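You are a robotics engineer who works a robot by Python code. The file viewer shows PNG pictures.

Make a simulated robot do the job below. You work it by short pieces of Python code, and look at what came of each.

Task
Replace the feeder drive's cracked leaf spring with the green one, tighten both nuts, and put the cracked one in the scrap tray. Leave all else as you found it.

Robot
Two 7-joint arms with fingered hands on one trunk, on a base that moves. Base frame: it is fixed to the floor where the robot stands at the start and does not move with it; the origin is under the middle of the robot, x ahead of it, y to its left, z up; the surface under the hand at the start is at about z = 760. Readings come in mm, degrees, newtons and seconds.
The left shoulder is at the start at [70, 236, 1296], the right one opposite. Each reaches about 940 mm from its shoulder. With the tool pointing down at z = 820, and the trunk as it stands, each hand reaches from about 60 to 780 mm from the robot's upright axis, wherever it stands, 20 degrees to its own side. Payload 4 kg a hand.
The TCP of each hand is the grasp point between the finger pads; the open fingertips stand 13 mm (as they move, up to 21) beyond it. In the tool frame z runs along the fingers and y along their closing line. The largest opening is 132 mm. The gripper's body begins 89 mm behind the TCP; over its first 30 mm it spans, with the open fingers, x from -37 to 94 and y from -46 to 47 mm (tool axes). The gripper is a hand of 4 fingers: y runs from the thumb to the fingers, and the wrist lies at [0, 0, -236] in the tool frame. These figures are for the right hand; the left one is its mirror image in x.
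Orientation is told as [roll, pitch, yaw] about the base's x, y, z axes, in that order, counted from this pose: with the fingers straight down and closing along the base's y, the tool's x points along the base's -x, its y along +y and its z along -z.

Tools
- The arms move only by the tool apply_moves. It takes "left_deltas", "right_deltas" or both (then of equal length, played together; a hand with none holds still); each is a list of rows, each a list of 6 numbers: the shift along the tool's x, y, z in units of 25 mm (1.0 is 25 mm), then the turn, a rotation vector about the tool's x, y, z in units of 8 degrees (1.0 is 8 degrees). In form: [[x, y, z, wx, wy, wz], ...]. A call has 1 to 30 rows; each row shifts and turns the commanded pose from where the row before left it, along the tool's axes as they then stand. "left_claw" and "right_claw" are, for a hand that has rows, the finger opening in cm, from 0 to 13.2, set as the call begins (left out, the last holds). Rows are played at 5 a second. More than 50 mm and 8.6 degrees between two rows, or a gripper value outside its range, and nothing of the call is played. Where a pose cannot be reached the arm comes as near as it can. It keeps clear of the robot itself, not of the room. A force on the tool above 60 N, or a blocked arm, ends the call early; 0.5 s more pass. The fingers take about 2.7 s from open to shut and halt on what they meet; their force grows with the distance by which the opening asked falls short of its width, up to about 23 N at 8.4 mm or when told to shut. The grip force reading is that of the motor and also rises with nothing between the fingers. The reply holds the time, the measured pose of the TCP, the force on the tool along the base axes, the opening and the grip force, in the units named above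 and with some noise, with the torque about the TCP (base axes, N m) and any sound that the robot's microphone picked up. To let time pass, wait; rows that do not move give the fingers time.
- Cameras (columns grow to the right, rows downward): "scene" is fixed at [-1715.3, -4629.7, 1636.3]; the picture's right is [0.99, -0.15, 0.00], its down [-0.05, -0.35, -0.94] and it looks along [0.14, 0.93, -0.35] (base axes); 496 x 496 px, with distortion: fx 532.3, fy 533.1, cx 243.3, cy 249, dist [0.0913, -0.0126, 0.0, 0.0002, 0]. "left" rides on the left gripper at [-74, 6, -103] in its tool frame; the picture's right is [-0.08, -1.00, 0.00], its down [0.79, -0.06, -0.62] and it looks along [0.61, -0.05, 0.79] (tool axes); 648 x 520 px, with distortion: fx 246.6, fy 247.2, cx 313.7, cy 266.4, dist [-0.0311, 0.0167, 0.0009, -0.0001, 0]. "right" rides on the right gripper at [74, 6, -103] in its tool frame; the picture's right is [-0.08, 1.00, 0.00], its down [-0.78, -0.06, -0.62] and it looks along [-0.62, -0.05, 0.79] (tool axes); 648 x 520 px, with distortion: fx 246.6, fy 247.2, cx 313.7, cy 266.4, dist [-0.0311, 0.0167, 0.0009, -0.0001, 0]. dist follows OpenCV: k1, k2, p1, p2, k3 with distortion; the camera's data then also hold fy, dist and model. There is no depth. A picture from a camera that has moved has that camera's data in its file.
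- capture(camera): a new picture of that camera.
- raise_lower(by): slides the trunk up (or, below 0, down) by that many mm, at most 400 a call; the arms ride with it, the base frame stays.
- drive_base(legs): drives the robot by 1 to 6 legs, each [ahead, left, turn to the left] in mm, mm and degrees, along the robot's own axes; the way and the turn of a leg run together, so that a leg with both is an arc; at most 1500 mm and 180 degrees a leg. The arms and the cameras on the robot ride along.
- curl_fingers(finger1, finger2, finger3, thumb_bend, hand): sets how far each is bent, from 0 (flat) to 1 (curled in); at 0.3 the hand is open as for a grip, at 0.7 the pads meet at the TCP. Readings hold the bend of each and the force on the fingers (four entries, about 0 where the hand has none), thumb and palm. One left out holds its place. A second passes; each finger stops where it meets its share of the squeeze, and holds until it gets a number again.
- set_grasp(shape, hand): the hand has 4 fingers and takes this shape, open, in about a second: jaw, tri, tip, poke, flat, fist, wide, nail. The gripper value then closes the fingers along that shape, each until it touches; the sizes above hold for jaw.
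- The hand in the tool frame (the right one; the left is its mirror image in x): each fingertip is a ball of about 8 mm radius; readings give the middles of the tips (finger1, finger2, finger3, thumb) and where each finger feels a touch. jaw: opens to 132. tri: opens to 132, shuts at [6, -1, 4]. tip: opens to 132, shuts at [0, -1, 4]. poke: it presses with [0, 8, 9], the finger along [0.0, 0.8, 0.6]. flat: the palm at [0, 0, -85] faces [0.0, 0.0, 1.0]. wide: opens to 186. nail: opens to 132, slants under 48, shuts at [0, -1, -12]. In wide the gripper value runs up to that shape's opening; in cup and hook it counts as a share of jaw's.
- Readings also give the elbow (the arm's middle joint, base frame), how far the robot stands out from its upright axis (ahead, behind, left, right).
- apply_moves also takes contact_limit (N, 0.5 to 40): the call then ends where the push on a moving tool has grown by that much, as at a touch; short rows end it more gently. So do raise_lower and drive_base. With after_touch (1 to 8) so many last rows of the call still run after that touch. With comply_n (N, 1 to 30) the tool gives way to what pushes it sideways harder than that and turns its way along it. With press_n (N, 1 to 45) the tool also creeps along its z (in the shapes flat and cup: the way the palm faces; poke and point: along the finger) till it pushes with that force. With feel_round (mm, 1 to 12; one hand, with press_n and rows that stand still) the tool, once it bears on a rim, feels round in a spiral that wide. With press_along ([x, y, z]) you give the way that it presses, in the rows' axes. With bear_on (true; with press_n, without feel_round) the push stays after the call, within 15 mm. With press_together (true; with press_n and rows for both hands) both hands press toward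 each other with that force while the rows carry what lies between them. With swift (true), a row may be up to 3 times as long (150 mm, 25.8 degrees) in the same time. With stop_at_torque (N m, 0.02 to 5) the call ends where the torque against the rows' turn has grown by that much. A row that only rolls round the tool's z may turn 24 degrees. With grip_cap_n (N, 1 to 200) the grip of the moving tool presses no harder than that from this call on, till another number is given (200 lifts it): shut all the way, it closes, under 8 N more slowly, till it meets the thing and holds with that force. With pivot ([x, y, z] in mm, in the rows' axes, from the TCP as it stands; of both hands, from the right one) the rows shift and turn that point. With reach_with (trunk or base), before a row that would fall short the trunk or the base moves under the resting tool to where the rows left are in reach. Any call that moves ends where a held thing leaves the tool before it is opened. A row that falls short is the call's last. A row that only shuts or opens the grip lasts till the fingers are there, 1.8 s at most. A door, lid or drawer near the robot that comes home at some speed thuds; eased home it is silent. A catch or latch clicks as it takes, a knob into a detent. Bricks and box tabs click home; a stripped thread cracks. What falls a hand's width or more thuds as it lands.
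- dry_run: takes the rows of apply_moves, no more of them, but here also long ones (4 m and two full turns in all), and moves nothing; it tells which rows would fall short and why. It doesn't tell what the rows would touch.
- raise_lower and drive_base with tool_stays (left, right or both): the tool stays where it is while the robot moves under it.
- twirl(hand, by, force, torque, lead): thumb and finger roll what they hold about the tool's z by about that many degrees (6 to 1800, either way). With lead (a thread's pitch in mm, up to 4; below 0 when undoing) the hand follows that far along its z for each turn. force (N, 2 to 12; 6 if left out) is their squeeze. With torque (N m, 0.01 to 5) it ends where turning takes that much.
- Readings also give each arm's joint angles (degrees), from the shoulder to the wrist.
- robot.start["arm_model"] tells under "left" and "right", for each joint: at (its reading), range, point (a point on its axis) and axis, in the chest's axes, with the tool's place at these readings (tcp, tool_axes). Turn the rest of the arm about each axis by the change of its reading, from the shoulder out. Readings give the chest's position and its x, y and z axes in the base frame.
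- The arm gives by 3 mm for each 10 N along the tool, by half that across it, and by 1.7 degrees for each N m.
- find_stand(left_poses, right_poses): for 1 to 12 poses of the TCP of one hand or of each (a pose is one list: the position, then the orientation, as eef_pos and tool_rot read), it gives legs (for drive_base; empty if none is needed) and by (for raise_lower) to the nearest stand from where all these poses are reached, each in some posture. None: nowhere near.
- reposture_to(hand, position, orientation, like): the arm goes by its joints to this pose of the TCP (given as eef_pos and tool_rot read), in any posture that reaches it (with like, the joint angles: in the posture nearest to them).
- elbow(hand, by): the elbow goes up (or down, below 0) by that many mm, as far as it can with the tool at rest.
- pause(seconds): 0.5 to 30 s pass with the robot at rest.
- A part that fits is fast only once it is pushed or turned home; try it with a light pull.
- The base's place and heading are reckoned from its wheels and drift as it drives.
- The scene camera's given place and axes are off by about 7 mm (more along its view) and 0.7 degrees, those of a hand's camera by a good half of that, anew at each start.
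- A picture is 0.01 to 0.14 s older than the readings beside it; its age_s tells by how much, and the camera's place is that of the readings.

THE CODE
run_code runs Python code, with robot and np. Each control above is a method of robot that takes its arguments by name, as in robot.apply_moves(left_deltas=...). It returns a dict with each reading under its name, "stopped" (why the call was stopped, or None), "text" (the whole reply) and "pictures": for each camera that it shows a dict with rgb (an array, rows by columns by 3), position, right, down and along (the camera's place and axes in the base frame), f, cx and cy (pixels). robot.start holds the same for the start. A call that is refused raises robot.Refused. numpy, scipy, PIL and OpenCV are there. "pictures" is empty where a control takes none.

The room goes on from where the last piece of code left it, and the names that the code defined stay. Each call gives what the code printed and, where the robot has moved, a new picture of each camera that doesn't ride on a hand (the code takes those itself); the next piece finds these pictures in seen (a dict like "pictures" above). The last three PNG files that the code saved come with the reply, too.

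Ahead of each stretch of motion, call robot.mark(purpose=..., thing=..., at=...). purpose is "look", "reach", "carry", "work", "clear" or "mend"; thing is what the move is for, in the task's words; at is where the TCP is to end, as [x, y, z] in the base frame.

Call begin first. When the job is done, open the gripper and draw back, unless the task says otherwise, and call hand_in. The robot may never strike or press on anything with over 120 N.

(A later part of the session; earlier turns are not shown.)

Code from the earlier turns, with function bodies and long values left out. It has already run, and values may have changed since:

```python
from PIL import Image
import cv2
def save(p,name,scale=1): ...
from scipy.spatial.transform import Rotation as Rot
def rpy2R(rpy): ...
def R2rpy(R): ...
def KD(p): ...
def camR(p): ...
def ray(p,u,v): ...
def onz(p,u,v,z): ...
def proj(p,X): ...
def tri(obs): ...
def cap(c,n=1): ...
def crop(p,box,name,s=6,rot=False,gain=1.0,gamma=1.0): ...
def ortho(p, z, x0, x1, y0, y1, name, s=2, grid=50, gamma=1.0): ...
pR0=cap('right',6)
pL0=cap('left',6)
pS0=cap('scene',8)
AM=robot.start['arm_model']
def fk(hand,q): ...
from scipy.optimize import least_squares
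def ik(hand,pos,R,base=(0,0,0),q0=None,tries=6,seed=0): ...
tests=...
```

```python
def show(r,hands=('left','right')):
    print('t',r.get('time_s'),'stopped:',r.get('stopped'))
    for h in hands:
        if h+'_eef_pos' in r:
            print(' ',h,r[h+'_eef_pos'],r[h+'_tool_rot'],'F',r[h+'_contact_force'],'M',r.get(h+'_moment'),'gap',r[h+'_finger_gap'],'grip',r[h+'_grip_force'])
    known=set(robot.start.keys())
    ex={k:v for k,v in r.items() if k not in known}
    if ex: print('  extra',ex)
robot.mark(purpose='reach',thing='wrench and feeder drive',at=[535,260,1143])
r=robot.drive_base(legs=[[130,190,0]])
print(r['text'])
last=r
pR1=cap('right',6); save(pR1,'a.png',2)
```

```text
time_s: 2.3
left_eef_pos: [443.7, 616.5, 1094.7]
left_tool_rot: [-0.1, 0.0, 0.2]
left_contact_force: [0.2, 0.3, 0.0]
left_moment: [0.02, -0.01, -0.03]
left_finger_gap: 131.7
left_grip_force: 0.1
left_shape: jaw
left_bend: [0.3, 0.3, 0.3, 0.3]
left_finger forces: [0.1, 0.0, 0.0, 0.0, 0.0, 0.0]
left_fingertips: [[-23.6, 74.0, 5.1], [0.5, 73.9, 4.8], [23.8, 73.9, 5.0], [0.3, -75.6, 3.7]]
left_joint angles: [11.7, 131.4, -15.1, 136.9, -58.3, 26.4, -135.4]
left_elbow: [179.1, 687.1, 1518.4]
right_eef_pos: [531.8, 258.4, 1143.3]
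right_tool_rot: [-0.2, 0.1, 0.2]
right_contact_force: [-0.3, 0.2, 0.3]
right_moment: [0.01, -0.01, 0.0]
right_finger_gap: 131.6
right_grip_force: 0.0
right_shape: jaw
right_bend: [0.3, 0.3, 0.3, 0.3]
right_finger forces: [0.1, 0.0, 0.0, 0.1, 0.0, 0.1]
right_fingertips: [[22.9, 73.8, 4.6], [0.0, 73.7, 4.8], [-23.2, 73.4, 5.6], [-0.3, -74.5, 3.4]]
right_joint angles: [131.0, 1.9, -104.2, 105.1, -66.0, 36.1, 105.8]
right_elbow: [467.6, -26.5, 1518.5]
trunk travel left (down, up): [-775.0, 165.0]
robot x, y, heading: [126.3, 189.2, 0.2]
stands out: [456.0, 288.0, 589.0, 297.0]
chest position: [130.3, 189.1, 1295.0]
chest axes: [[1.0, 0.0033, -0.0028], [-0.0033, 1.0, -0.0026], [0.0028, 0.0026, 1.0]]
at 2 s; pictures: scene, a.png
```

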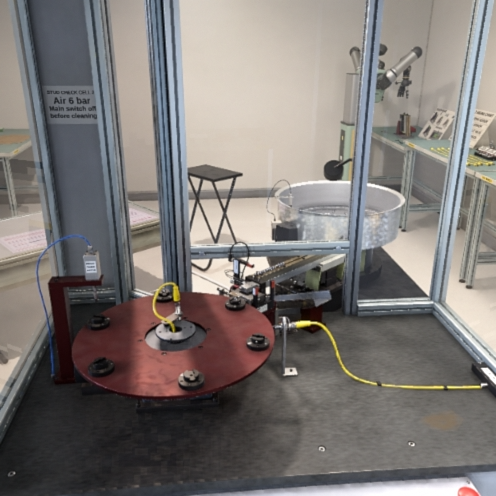

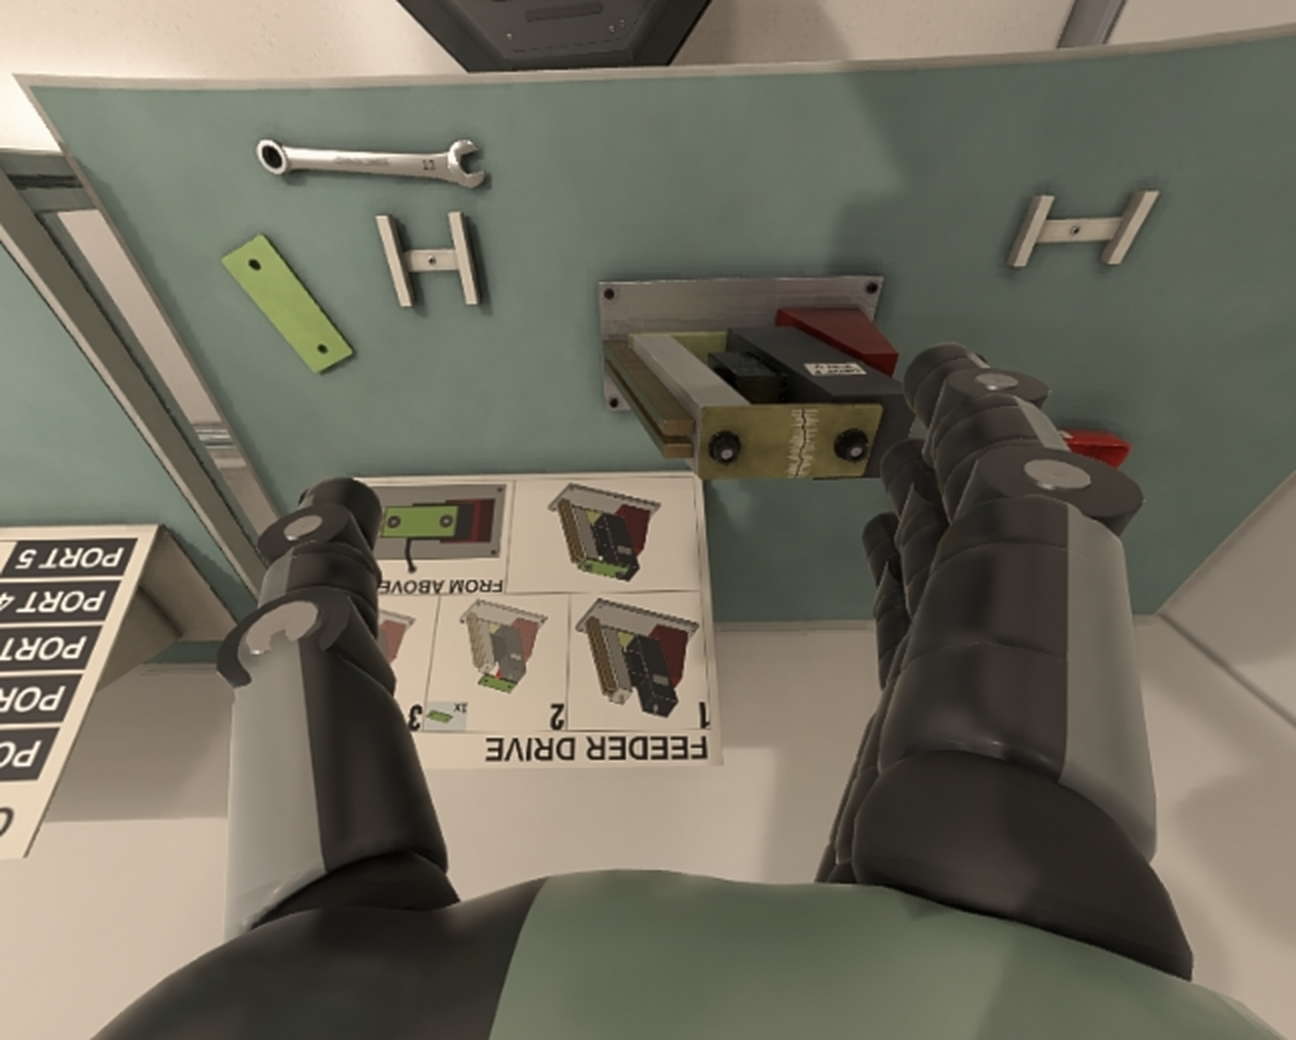

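```python
crop(pR1,(320,180,460,260),'a.png',10,True,gamma=0.6)
crop(pR1,(100,55,260,200),'b.png',8,True)
# two-view triangulation of table features
f0={'g1':(498.5,386.5),'g2':(538,451),'H':(654,384),'ring':(542,309),'b1':(804,412),'b2':(787,495),'H2':(1213,361)}
f1={'g1':(254,264),'g2':(322,349),'H':(432,260),'ring':(271,157),'b1':(609,293),'b2':(613,402),'H2':(1075,230)}
for k in f0:
    print(k,tri([(pR0,f0[k][0]/2-.25,f0[k][1]/2-.25),(pR1,f1[k][0]/2-.25,f1[k][1]/2-.25)]))
for z in [960,970,980]:
    print(z,[onz(pR1,u/2,v/2,z).round(1) for u,v in [(727,454),(857,451),(704,406),(881,404),(868,476),(697,478)]])
print([onz(pR1,u/2,v/2,768).round(1) for u,v in [(609,293),(613,402),(873,287)]])
```

```text
g1 (array([509.0126582 , -68.97615387, 767.64672573]), [array([ 0.1, -0.1]), array([-0.1,  0.2])])
g2 (array([584.60446108, -43.23131041, 766.51775741]), [array([ 0.1, -0.1]), array([-0.1,  0.2])])
H (array([518.63949553,  87.02025633, 767.06093404]), [array([ 0.2, -0.3]), array([-0.2,  0.4])])
ring (array([438.94937692, -11.0333985 , 774.53202846]), [array([-0. ,  0.1]), array([ 0. , -0.1])])
b1 (array([555.15994679, 238.02917948, 776.66179707]), [array([ 0.3, -0.5]), array([-0.3,  0.6])])
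b2 (array([655.96720112, 232.3955868 , 776.75095185]), [array([ 0.2, -0.4]), array([-0.2,  0.4])])
H2 (array([535.78367549, 630.91882705, 767.74815605]), [array([ 1. , -0.6]), array([-0.9,  0.7])])
960 [array([619.1, 316.3, 960. ]), array([622.7, 401.2, 960. ]), array([584.7, 300.6, 960. ]), array([590.7, 409.2, 960. ]), array([642.5, 412.7, 960. ]), array([636.1, 296.9, 960. ])]
970 [array([613.5, 314.5, 970. ]), array([616.9, 396.4, 970. ]), array([580.3, 299.3, 970. ]), array([586.1, 404.1, 970. ]), array([636. , 407.4, 970. ]), array([629.9, 295.8, 970. ])]
980 [array([607.8, 312.6, 980. ]), array([611.1, 391.5, 980. ]), array([575.8, 298. , 980. ]), array([581.4, 399. , 980. ]), array([629.5, 402.2, 980. ]), array([623.6, 294.6, 980. ])]
[array([556.5, 238.5, 768. ]), array([659.4, 232.8, 768. ]), array([567.6, 473.9, 768. ])]
at 2 s; pictures: a.png, b.png
```

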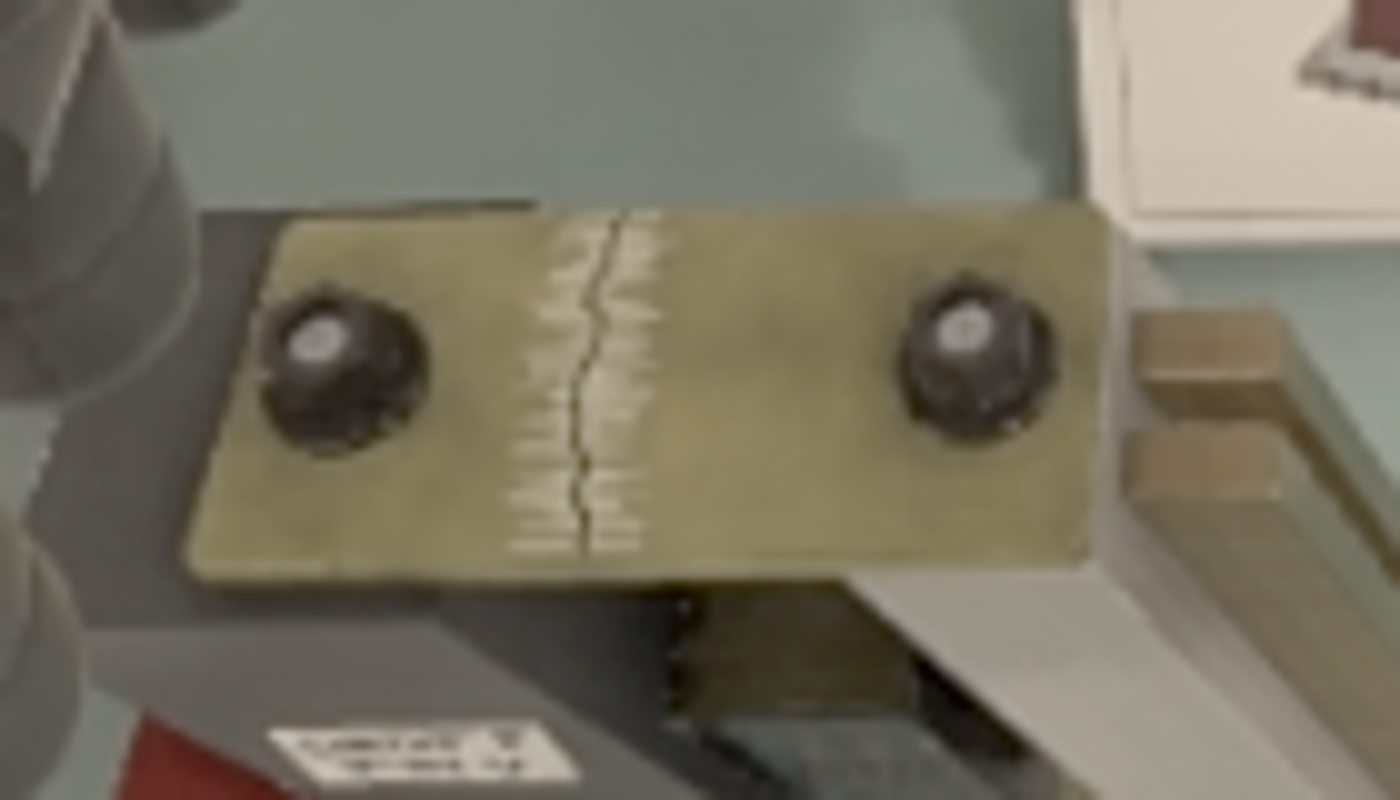

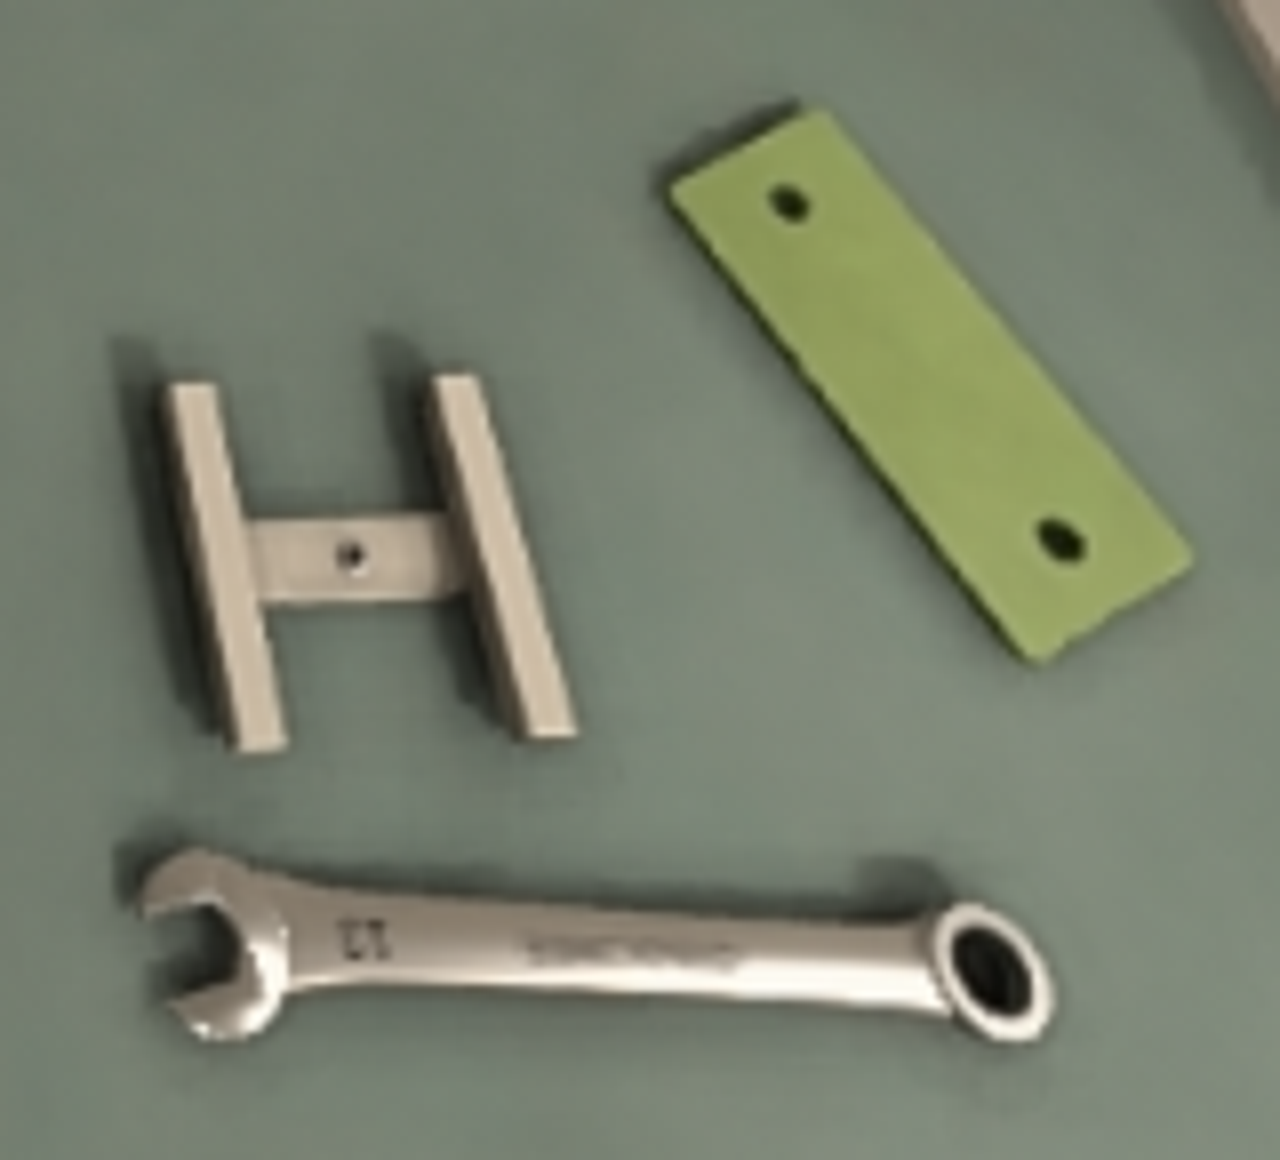

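```python
from scipy.spatial.transform import RotationSpline, Slerp
from scipy.interpolate import CubicSpline, PchipInterpolator
def pose(h,r=None):
    r=r or last
    return np.array(r[h+'_eef_pos'],float),rpy2R(r[h+'_tool_rot'])
def rows_from(P,Rs):
    out=[]
    for i in range(1,len(P)):
        d=Rs[i-1].T@(P[i]-P[i-1]); w=Rot.from_matrix(Rs[i-1].T@Rs[i]).as_rotvec(degrees=True)
        out.append([float(x) for x in np.r_[d/25,w/8]])
    return out
def plan(h,wps,step=40,dstep=7.5,n=None,start=None,ease=True):
    """wps: list of (pos, rpy); rpy are interpolated as numbers so that yaw may run past 180"""
    if start is None:
        p0=np.array(last[h+'_eef_pos'],float); e0=np.array(last[h+'_tool_rot'],float)
        e0[2]+=360*np.round((YAW[h]-e0[2])/360)
    else: p0,e0=map(lambda a:np.array(a,float),start)
    K=np.array([np.r_[p0,e0]]+[np.r_[p,e] for p,e in wps],float)
    d=np.maximum(np.linalg.norm(np.diff(K[:,:3],axis=0),axis=1)/step,np.linalg.norm(np.diff(K[:,3:],axis=0),axis=1)/dstep)
    s=np.r_[0,np.cumsum(np.maximum(d,1e-3))]
    f=PchipInterpolator(s,K) if len(K)>2 else (lambda t:K[0]+np.outer(t/s[-1],K[1]-K[0]))
    tt=np.linspace(0,s[-1],400); Q=f(tt)
    dd=np.maximum(np.linalg.norm(np.diff(Q[:,:3],axis=0),axis=1)/step,np.linalg.norm(np.diff(Q[:,3:],axis=0),axis=1)/dstep)
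    S=np.r_[0,np.cumsum(dd+1e-9)]
    N=n or int(np.ceil(S[-1]))+(1 if ease and S[-1]>1.5 else 0)
    N=max(N,1)
    w=np.ones(N)
    if ease and N>=3: w[0]=w[-1]=0.5
    u=np.r_[0,np.cumsum(w)]/w.sum()*S[-1]
    Q=f(np.interp(u,S,tt))
    return rows_from(Q[:,:3],[rpy2R(e) for e in Q[:,3:]]),Q
YAW={'left':0.,'right':0.}
def upd(r):
    global last
    if 'left_eef_pos' in r:
        last=r
        for h in YAW:
            y=r[h+'_tool_rot'][2]; YAW[h]=y+360*np.round((YAW[h]-y)/360)
    return r
def go(h,wps,claw=None,step=40,dstep=7.5,n=None,dry=False,tail=0,**kw):
    rows,Q=plan(h,wps,step,dstep,n)
    rows+= [[0]*6]*tail
    if dry:
        print(len(rows),robot.dry_run(**{h+'_deltas':rows})['text']); return
    a={h+'_deltas':rows}
    if claw is not None: a[h+'_claw']=claw
    r=robot.apply_moves(**a,**kw)
    YAW[h]=Q[-1,5]; upd(r); show(r,[h]); return r
def rel(h,d=(0,0,0),w=(0,0,0),n=1,claw=None,tail=0,quiet=False,**kw):
    """shift d (mm) and turn w (deg) given in base axes, in n rows"""
    p,R=pose(h)
    P=[p+np.array(d,float)*i/n for i in range(n+1)]
    Rs=[Rot.from_rotvec(np.array(w,float)*i/n,degrees=True).as_matrix()@R for i in range(n+1)]
    a={h+'_deltas':rows_from(P,Rs)+[[0]*6]*tail}
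    if claw is not None: a[h+'_claw']=claw
    r=upd(robot.apply_moves(**a,**kw))
    if not quiet: show(r,[h])
    return r
w=[([470,130,1040],[0,0,45]),([447,72,845],[0,0,84])]
go('right',w,dry=True)
robot.mark(purpose='reach',thing='wrench',at=[447,72,845])
r=go('right',w,claw=3.6)
print(r['text'])
pR2=cap('right',6); save(pR2,'a.png',2)
```

```text
13 every row is in reach
right fingertips at the last pose, as now bent (base frame): [[370.0, 55.0, 840.0], [372.0, 78.0, 840.0], [375.0, 101.0, 840.0], [520.0, 62.0, 841.0]]
t 6.0 stopped: None
  right [447.1, 70.7, 844.9] [0.0, 0.1, 83.8] F [0.4, 0.1, -0.2] M [-0.04, 0.03, -0.03] gap 35.8 grip 0.0
  extra {"right joints allow a turn about the tool's z of": [160.0, -190.0]}
time_s: 6.0
left_eef_pos: [443.7, 613.9, 1094.1]
left_tool_rot: [0.0, 0.0, 0.2]
left_contact_force: [0.3, 0.1, -0.8]
left_moment: [-0.02, 0.01, -0.02]
left_finger_gap: 131.7
left_grip_force: 0.0
left_shape: jaw
left_bend: [0.3, 0.3, 0.3, 0.3]
left_finger forces: [0.0, 0.0, 0.1, 0.0, 0.0, 0.0]
left_fingertips: [[-23.6, 74.0, 5.1], [0.5, 73.9, 4.8], [23.8, 73.9, 5.0], [0.3, -75.6, 3.7]]
left_joint angles: [11.9, 131.5, -15.2, 136.7, -58.4, 26.8, -135.7]
left_elbow: [180.3, 686.0, 1517.1]
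right_eef_pos: [447.1, 70.7, 844.9]
right_tool_rot: [0.0, 0.1, 83.8]
right_contact_force: [0.4, 0.1, -0.2]
right_moment: [-0.04, 0.03, -0.03]
right_finger_gap: 35.8
right_grip_force: 0.0
right_shape: jaw
right_bend: [0.59, 0.59, 0.59, 0.59]
right_finger forces: [0.1, 0.0, 0.0, 0.0, 0.0, 0.1]
right_fingertips: [[23.1, 25.3, 4.6], [0.4, 26.3, 5.4], [-23.7, 26.5, 5.6], [-0.8, -27.8, 4.2]]
right_joint angles: [95.7, 21.8, -127.7, 130.1, -58.3, -17.7, 17.8]
right_elbow: [529.0, -155.0, 1307.3]
right joints allow a turn about the tool's z of: [160.0, -190.0]
trunk travel left (down, up): [-775.0, 165.0]
robot x, y, heading: [126.1, 189.0, 0.2]
stands out: [475.0, 288.0, 586.0, 417.0]
chest position: [129.9, 186.7, 1294.1]
chest axes: [[1.0, 0.0031, -0.0024], [-0.0031, 1.0, -0.0011], [0.0024, 0.0011, 1.0]]
at 6 s; pictures: scene, a.png
```

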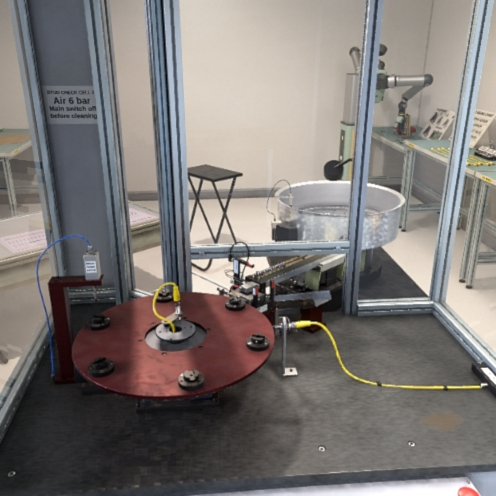

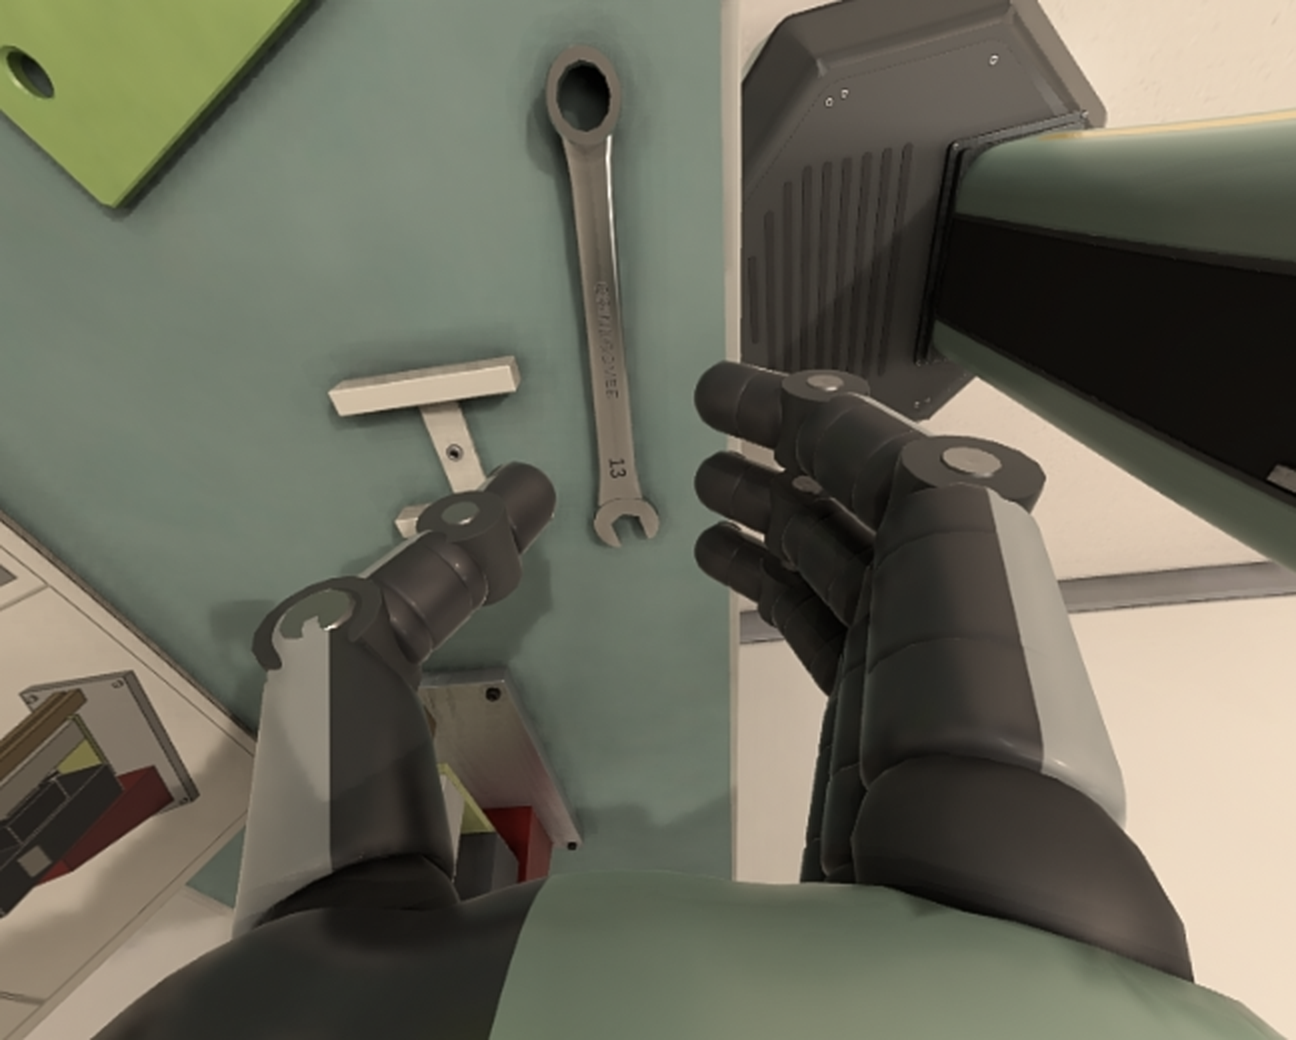

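```python
def zoom(p,pts,name,half=12,s=14,gamma=0.8,cols=4,marks=None):
    tiles=[]
    for i,(u,v) in enumerate(pts):
        u0,v0=int(round(u)),int(round(v))
        pp=p[i] if isinstance(p,list) else p
        a=cv2.copyMakeBorder(pp['rgb'],half,half,half,half,cv2.BORDER_CONSTANT)[v0:v0+2*half+1,u0:u0+2*half+1]
        a=(255*(a/255.)**gamma).astype(np.uint8)
        a=np.ascontiguousarray(cv2.resize(a,None,fx=s,fy=s,interpolation=cv2.INTER_CUBIC))
        c=(int((u-u0+half+.5)*s),int((v-v0+half+.5)*s))
        cv2.drawMarker(a,c,(255,0,0),cv2.MARKER_CROSS,14,1)
        cv2.putText(a,'%d: %.1f,%.1f'%(i,u,v),(3,14),0,0.5,(255,255,0),1)
        tiles.append(a)
    while len(tiles)%cols: tiles.append(np.zeros_like(tiles[0]))
    Image.fromarray(np.vstack([np.hstack(tiles[i:i+cols]) for i in range(0,len(tiles),cols)])).save(name)
h=lambda t:(t[0]/2-.25,t[1]/2-.25)
f2={'g1':(30,72),'H':(455,452),'ring':(584,95),'b1':(493,694),'b3':(572,846)}
f1['b3']=(873,287)
L=[(pR0,h(f0[k])) for k in ['g1','H','ring','b1']]+[(pR1,h(f1[k])) for k in ['g1','H','ring','b1']]+[(pR2,h(f2[k])) for k in ['g1','H','ring','b1']]
zoom([l[0] for l in L],[l[1] for l in L],'a.png')
for k in f2:
    print(k,tri([(pR1,*h(f1[k])),(pR2,*h(f2[k]))]))
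ortho(pR2,770,410,510,-40,160,'b.png',7,grid=10)
crop(pR2,(255,10,335,90),'c.png',12,gamma=0.7)
```

```text
g1 (array([503.23058218, -14.92095075, 858.3931739 ]), [array([-4.7,  3.8]), array([51.5, 31.5])])
H (array([520.94852661,  85.30687909, 764.91748269]), [array([-0.3,  1.7]), array([3.5, 0.2])])
ring (array([441.18103695, -14.5675943 , 769.56179414]), [array([0.4, 1.9]), array([ 4.2, -0. ])])
b1 (array([557.63890572, 237.41223037, 775.13943466]), [array([-0.4,  1.9]), array([ 2.7, -0.2])])
b3 (array([569.26631974, 469.47478784, 775.11446079]), [array([-0.9,  2.3]), array([ 2.1, -0.2])])
at 6 s; pictures: a.png, b.png, c.png
```

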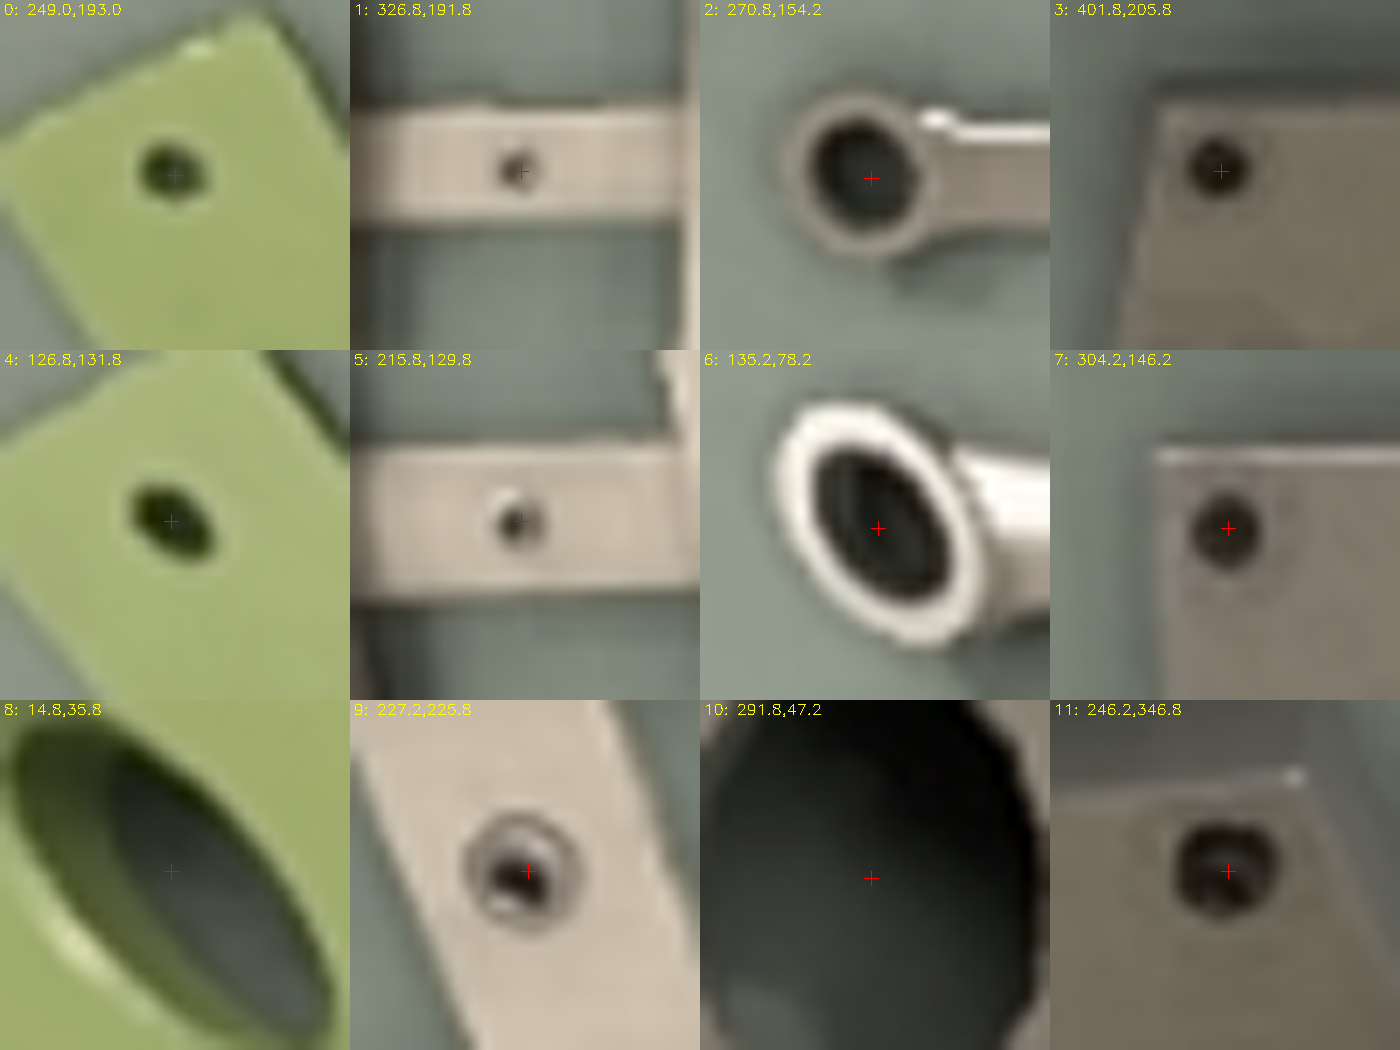

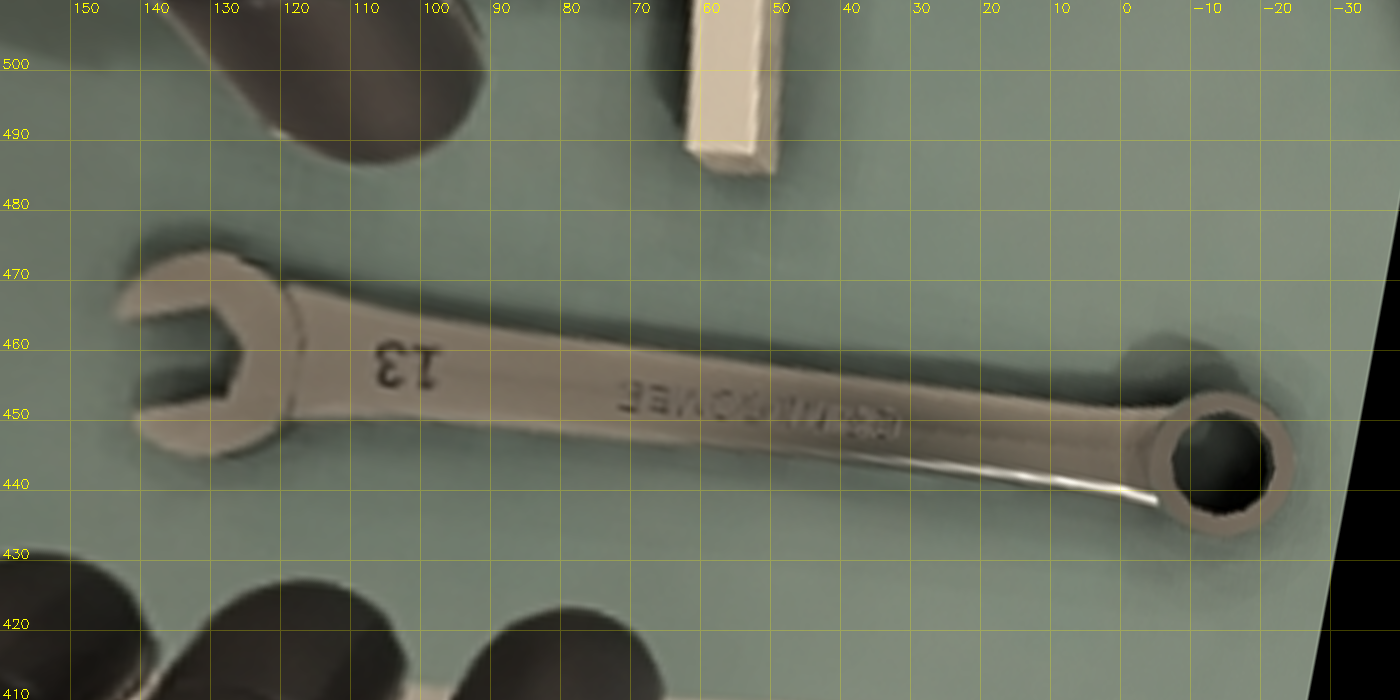

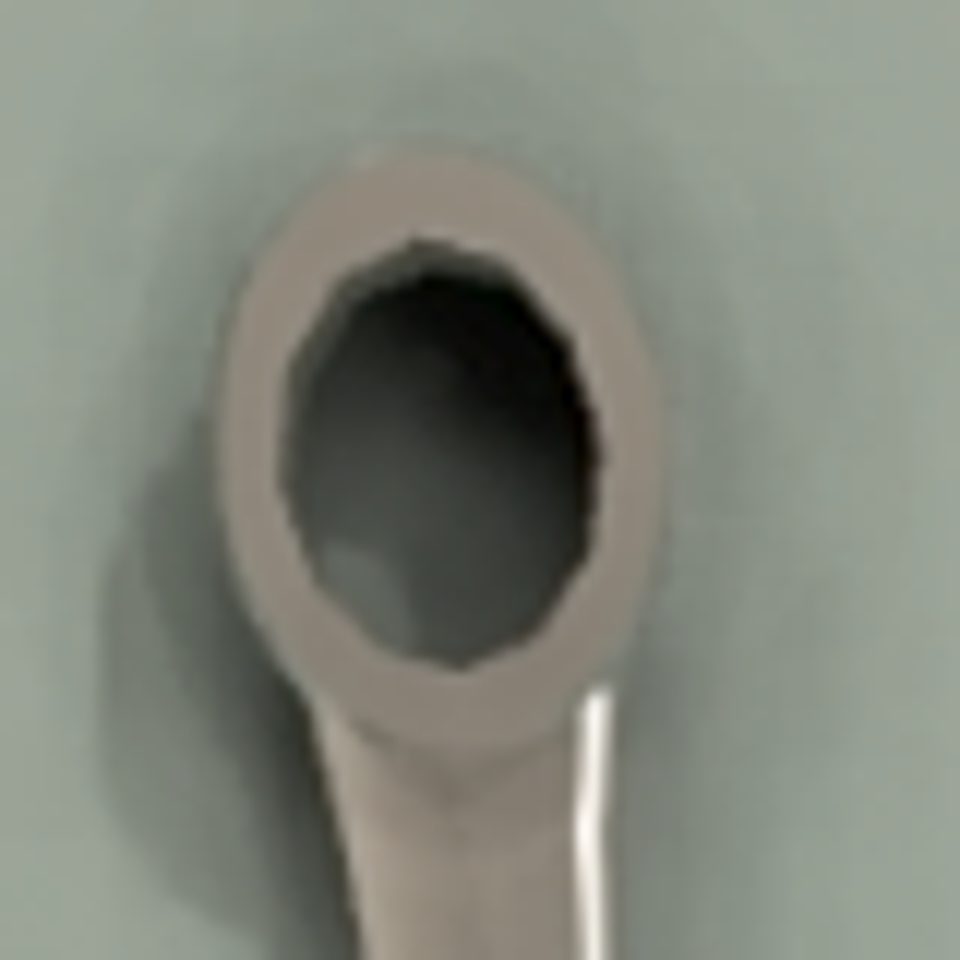

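```python
def tipdraw(p,r,hand,name,s=5,box=None):
    P,R=pose(hand,r); a=cv2.resize(p['rgb'],None,fx=s,fy=s,interpolation=cv2.INTER_CUBIC); a=(255*(a/255.)**0.7).astype(np.uint8)
    for t in r[hand+'_fingertips']:
        c=P+R@np.array(t); d=c-p['position']; D=np.linalg.norm(d); d/=D
        e1=np.cross(d,[1,0,0.1]);e1/=np.linalg.norm(e1);e2=np.cross(d,e1)
        th=np.linspace(0,2*np.pi,40); pts=c+8*(np.outer(np.cos(th),e1)+np.outer(np.sin(th),e2))
        for u,v in proj(p,pts): cv2.circle(a,(int((u+.5)*s),int((v+.5)*s)),1,(255,0,0),-1)
    im=Image.fromarray(a)
    if box: im=im.crop([b*s for b in box])
    im.save(name)
rR2=last
tipdraw(pR2,rR2,'right','a.png',7,(220,160,420,310))
r=robot.capture(camera='right'); print(r.keys())
```

```text
dict_keys(['stopped', 'text', 'taken', 'pictures'])
at 6 s; pictures: a.png
```

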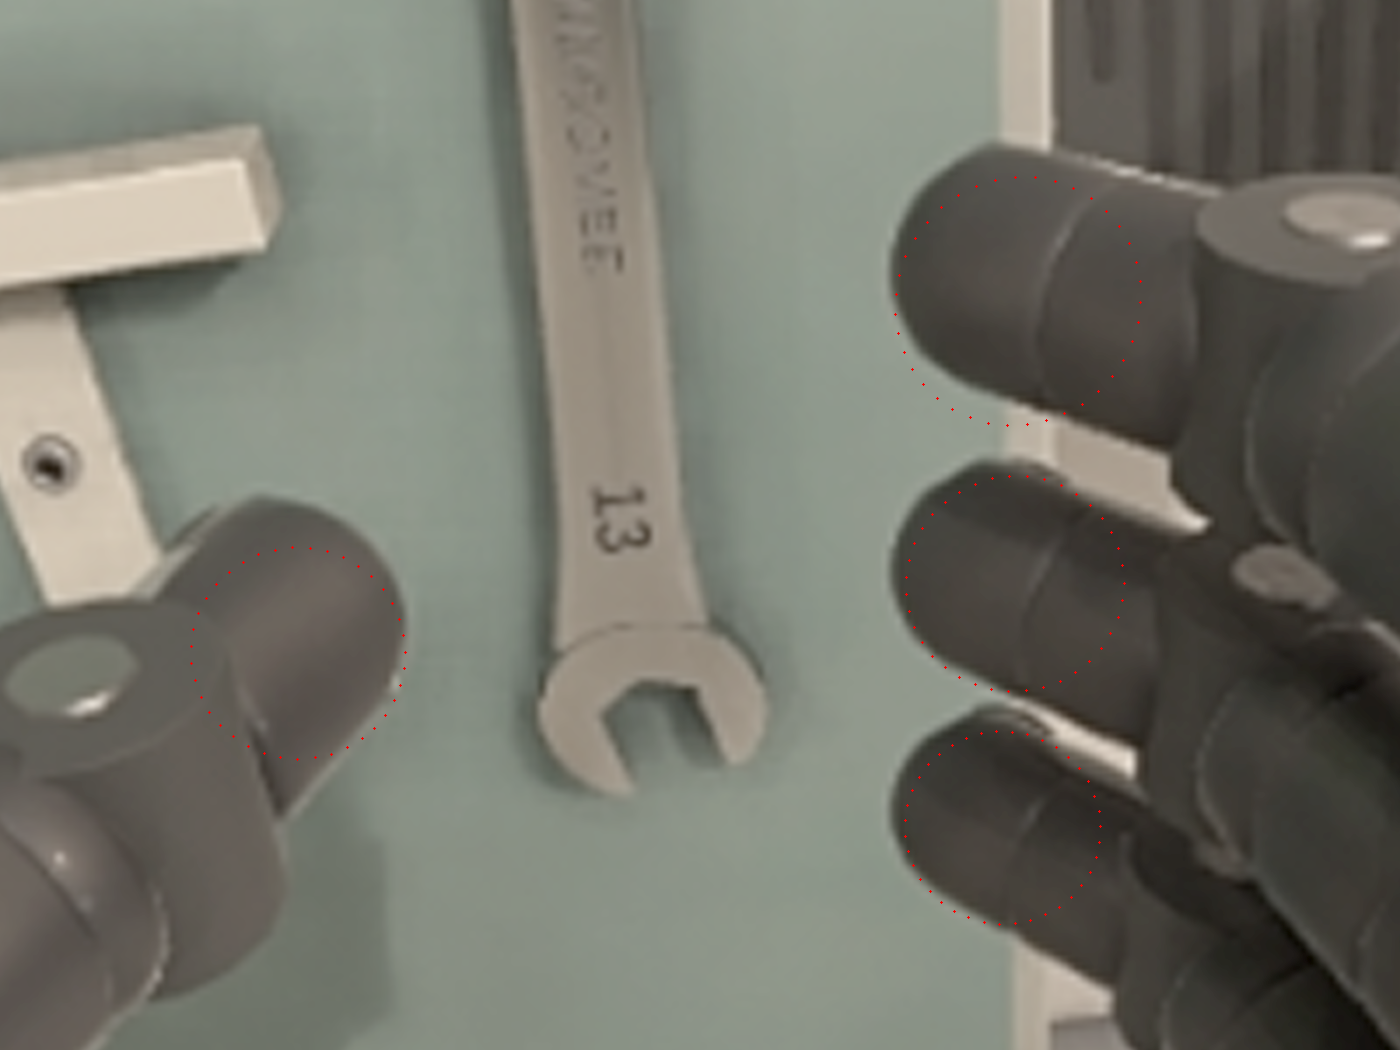

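```python
# nominal mounts
def mount(p,r,hand):
    P,R=pose(hand,r); return R.T@(np.array(p['position'])-P), camR(p)@R
print(mount(pR2,rR2,'right')); print(mount(pR0,robot.start,'right')); print(mount(pL0,robot.start,'left'))
cands={'13':(457.5,102,768),'jaw':(459.8,125.5,768),'j1':(466,129.5,768),'j2':(453,127.5,768),'g2':(585,-44,766),'gc':(604,-18,766),'b2':(657,232,775),'b3':(569,470,775)}
ps=[];pts=[]
for p in [pR0,pR1,pR2]:
    for k in ['13','jaw','g2','b3']:
        ps.append(p); uv=proj(p,cands[k])[0]; pts.append((np.clip(uv[0],0,640),np.clip(uv[1],0,510)))
zoom(ps,pts,'a.png')
crop(pR2,(0,0,170,120),'b.png',8,gamma=0.7)
crop(pR2,(150,160,280,280),'c.png',9,gamma=0.8)
```

```text
(array([  71.86054622,    5.18899299, -103.5747375 ]), array([[-0.07767506,  0.99702065, -0.00103557],
       [-0.78582336, -0.06197823, -0.61537246],
       [-0.61353989, -0.04706203,  0.78823037]]))
(array([  72.06259093,    5.51891509, -103.75887704]), array([[-7.79054595e-02,  9.96900974e-01, -3.11852125e-04],
       [-7.84148459e-01, -6.15780687e-02, -6.17634419e-01],
       [-6.15748644e-01, -4.78274766e-02,  7.86440099e-01]]))
(array([ -72.59046465,    5.34500551, -104.10948736]), array([[-7.96399737e-02, -9.96863096e-01,  5.39854261e-04],
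       [ 7.84293038e-01, -6.30460656e-02, -6.17090904e-01],
       [ 6.15213542e-01, -4.87006998e-02,  7.86786197e-01]]))
at 6 s; pictures: a.png, b.png, c.png
```

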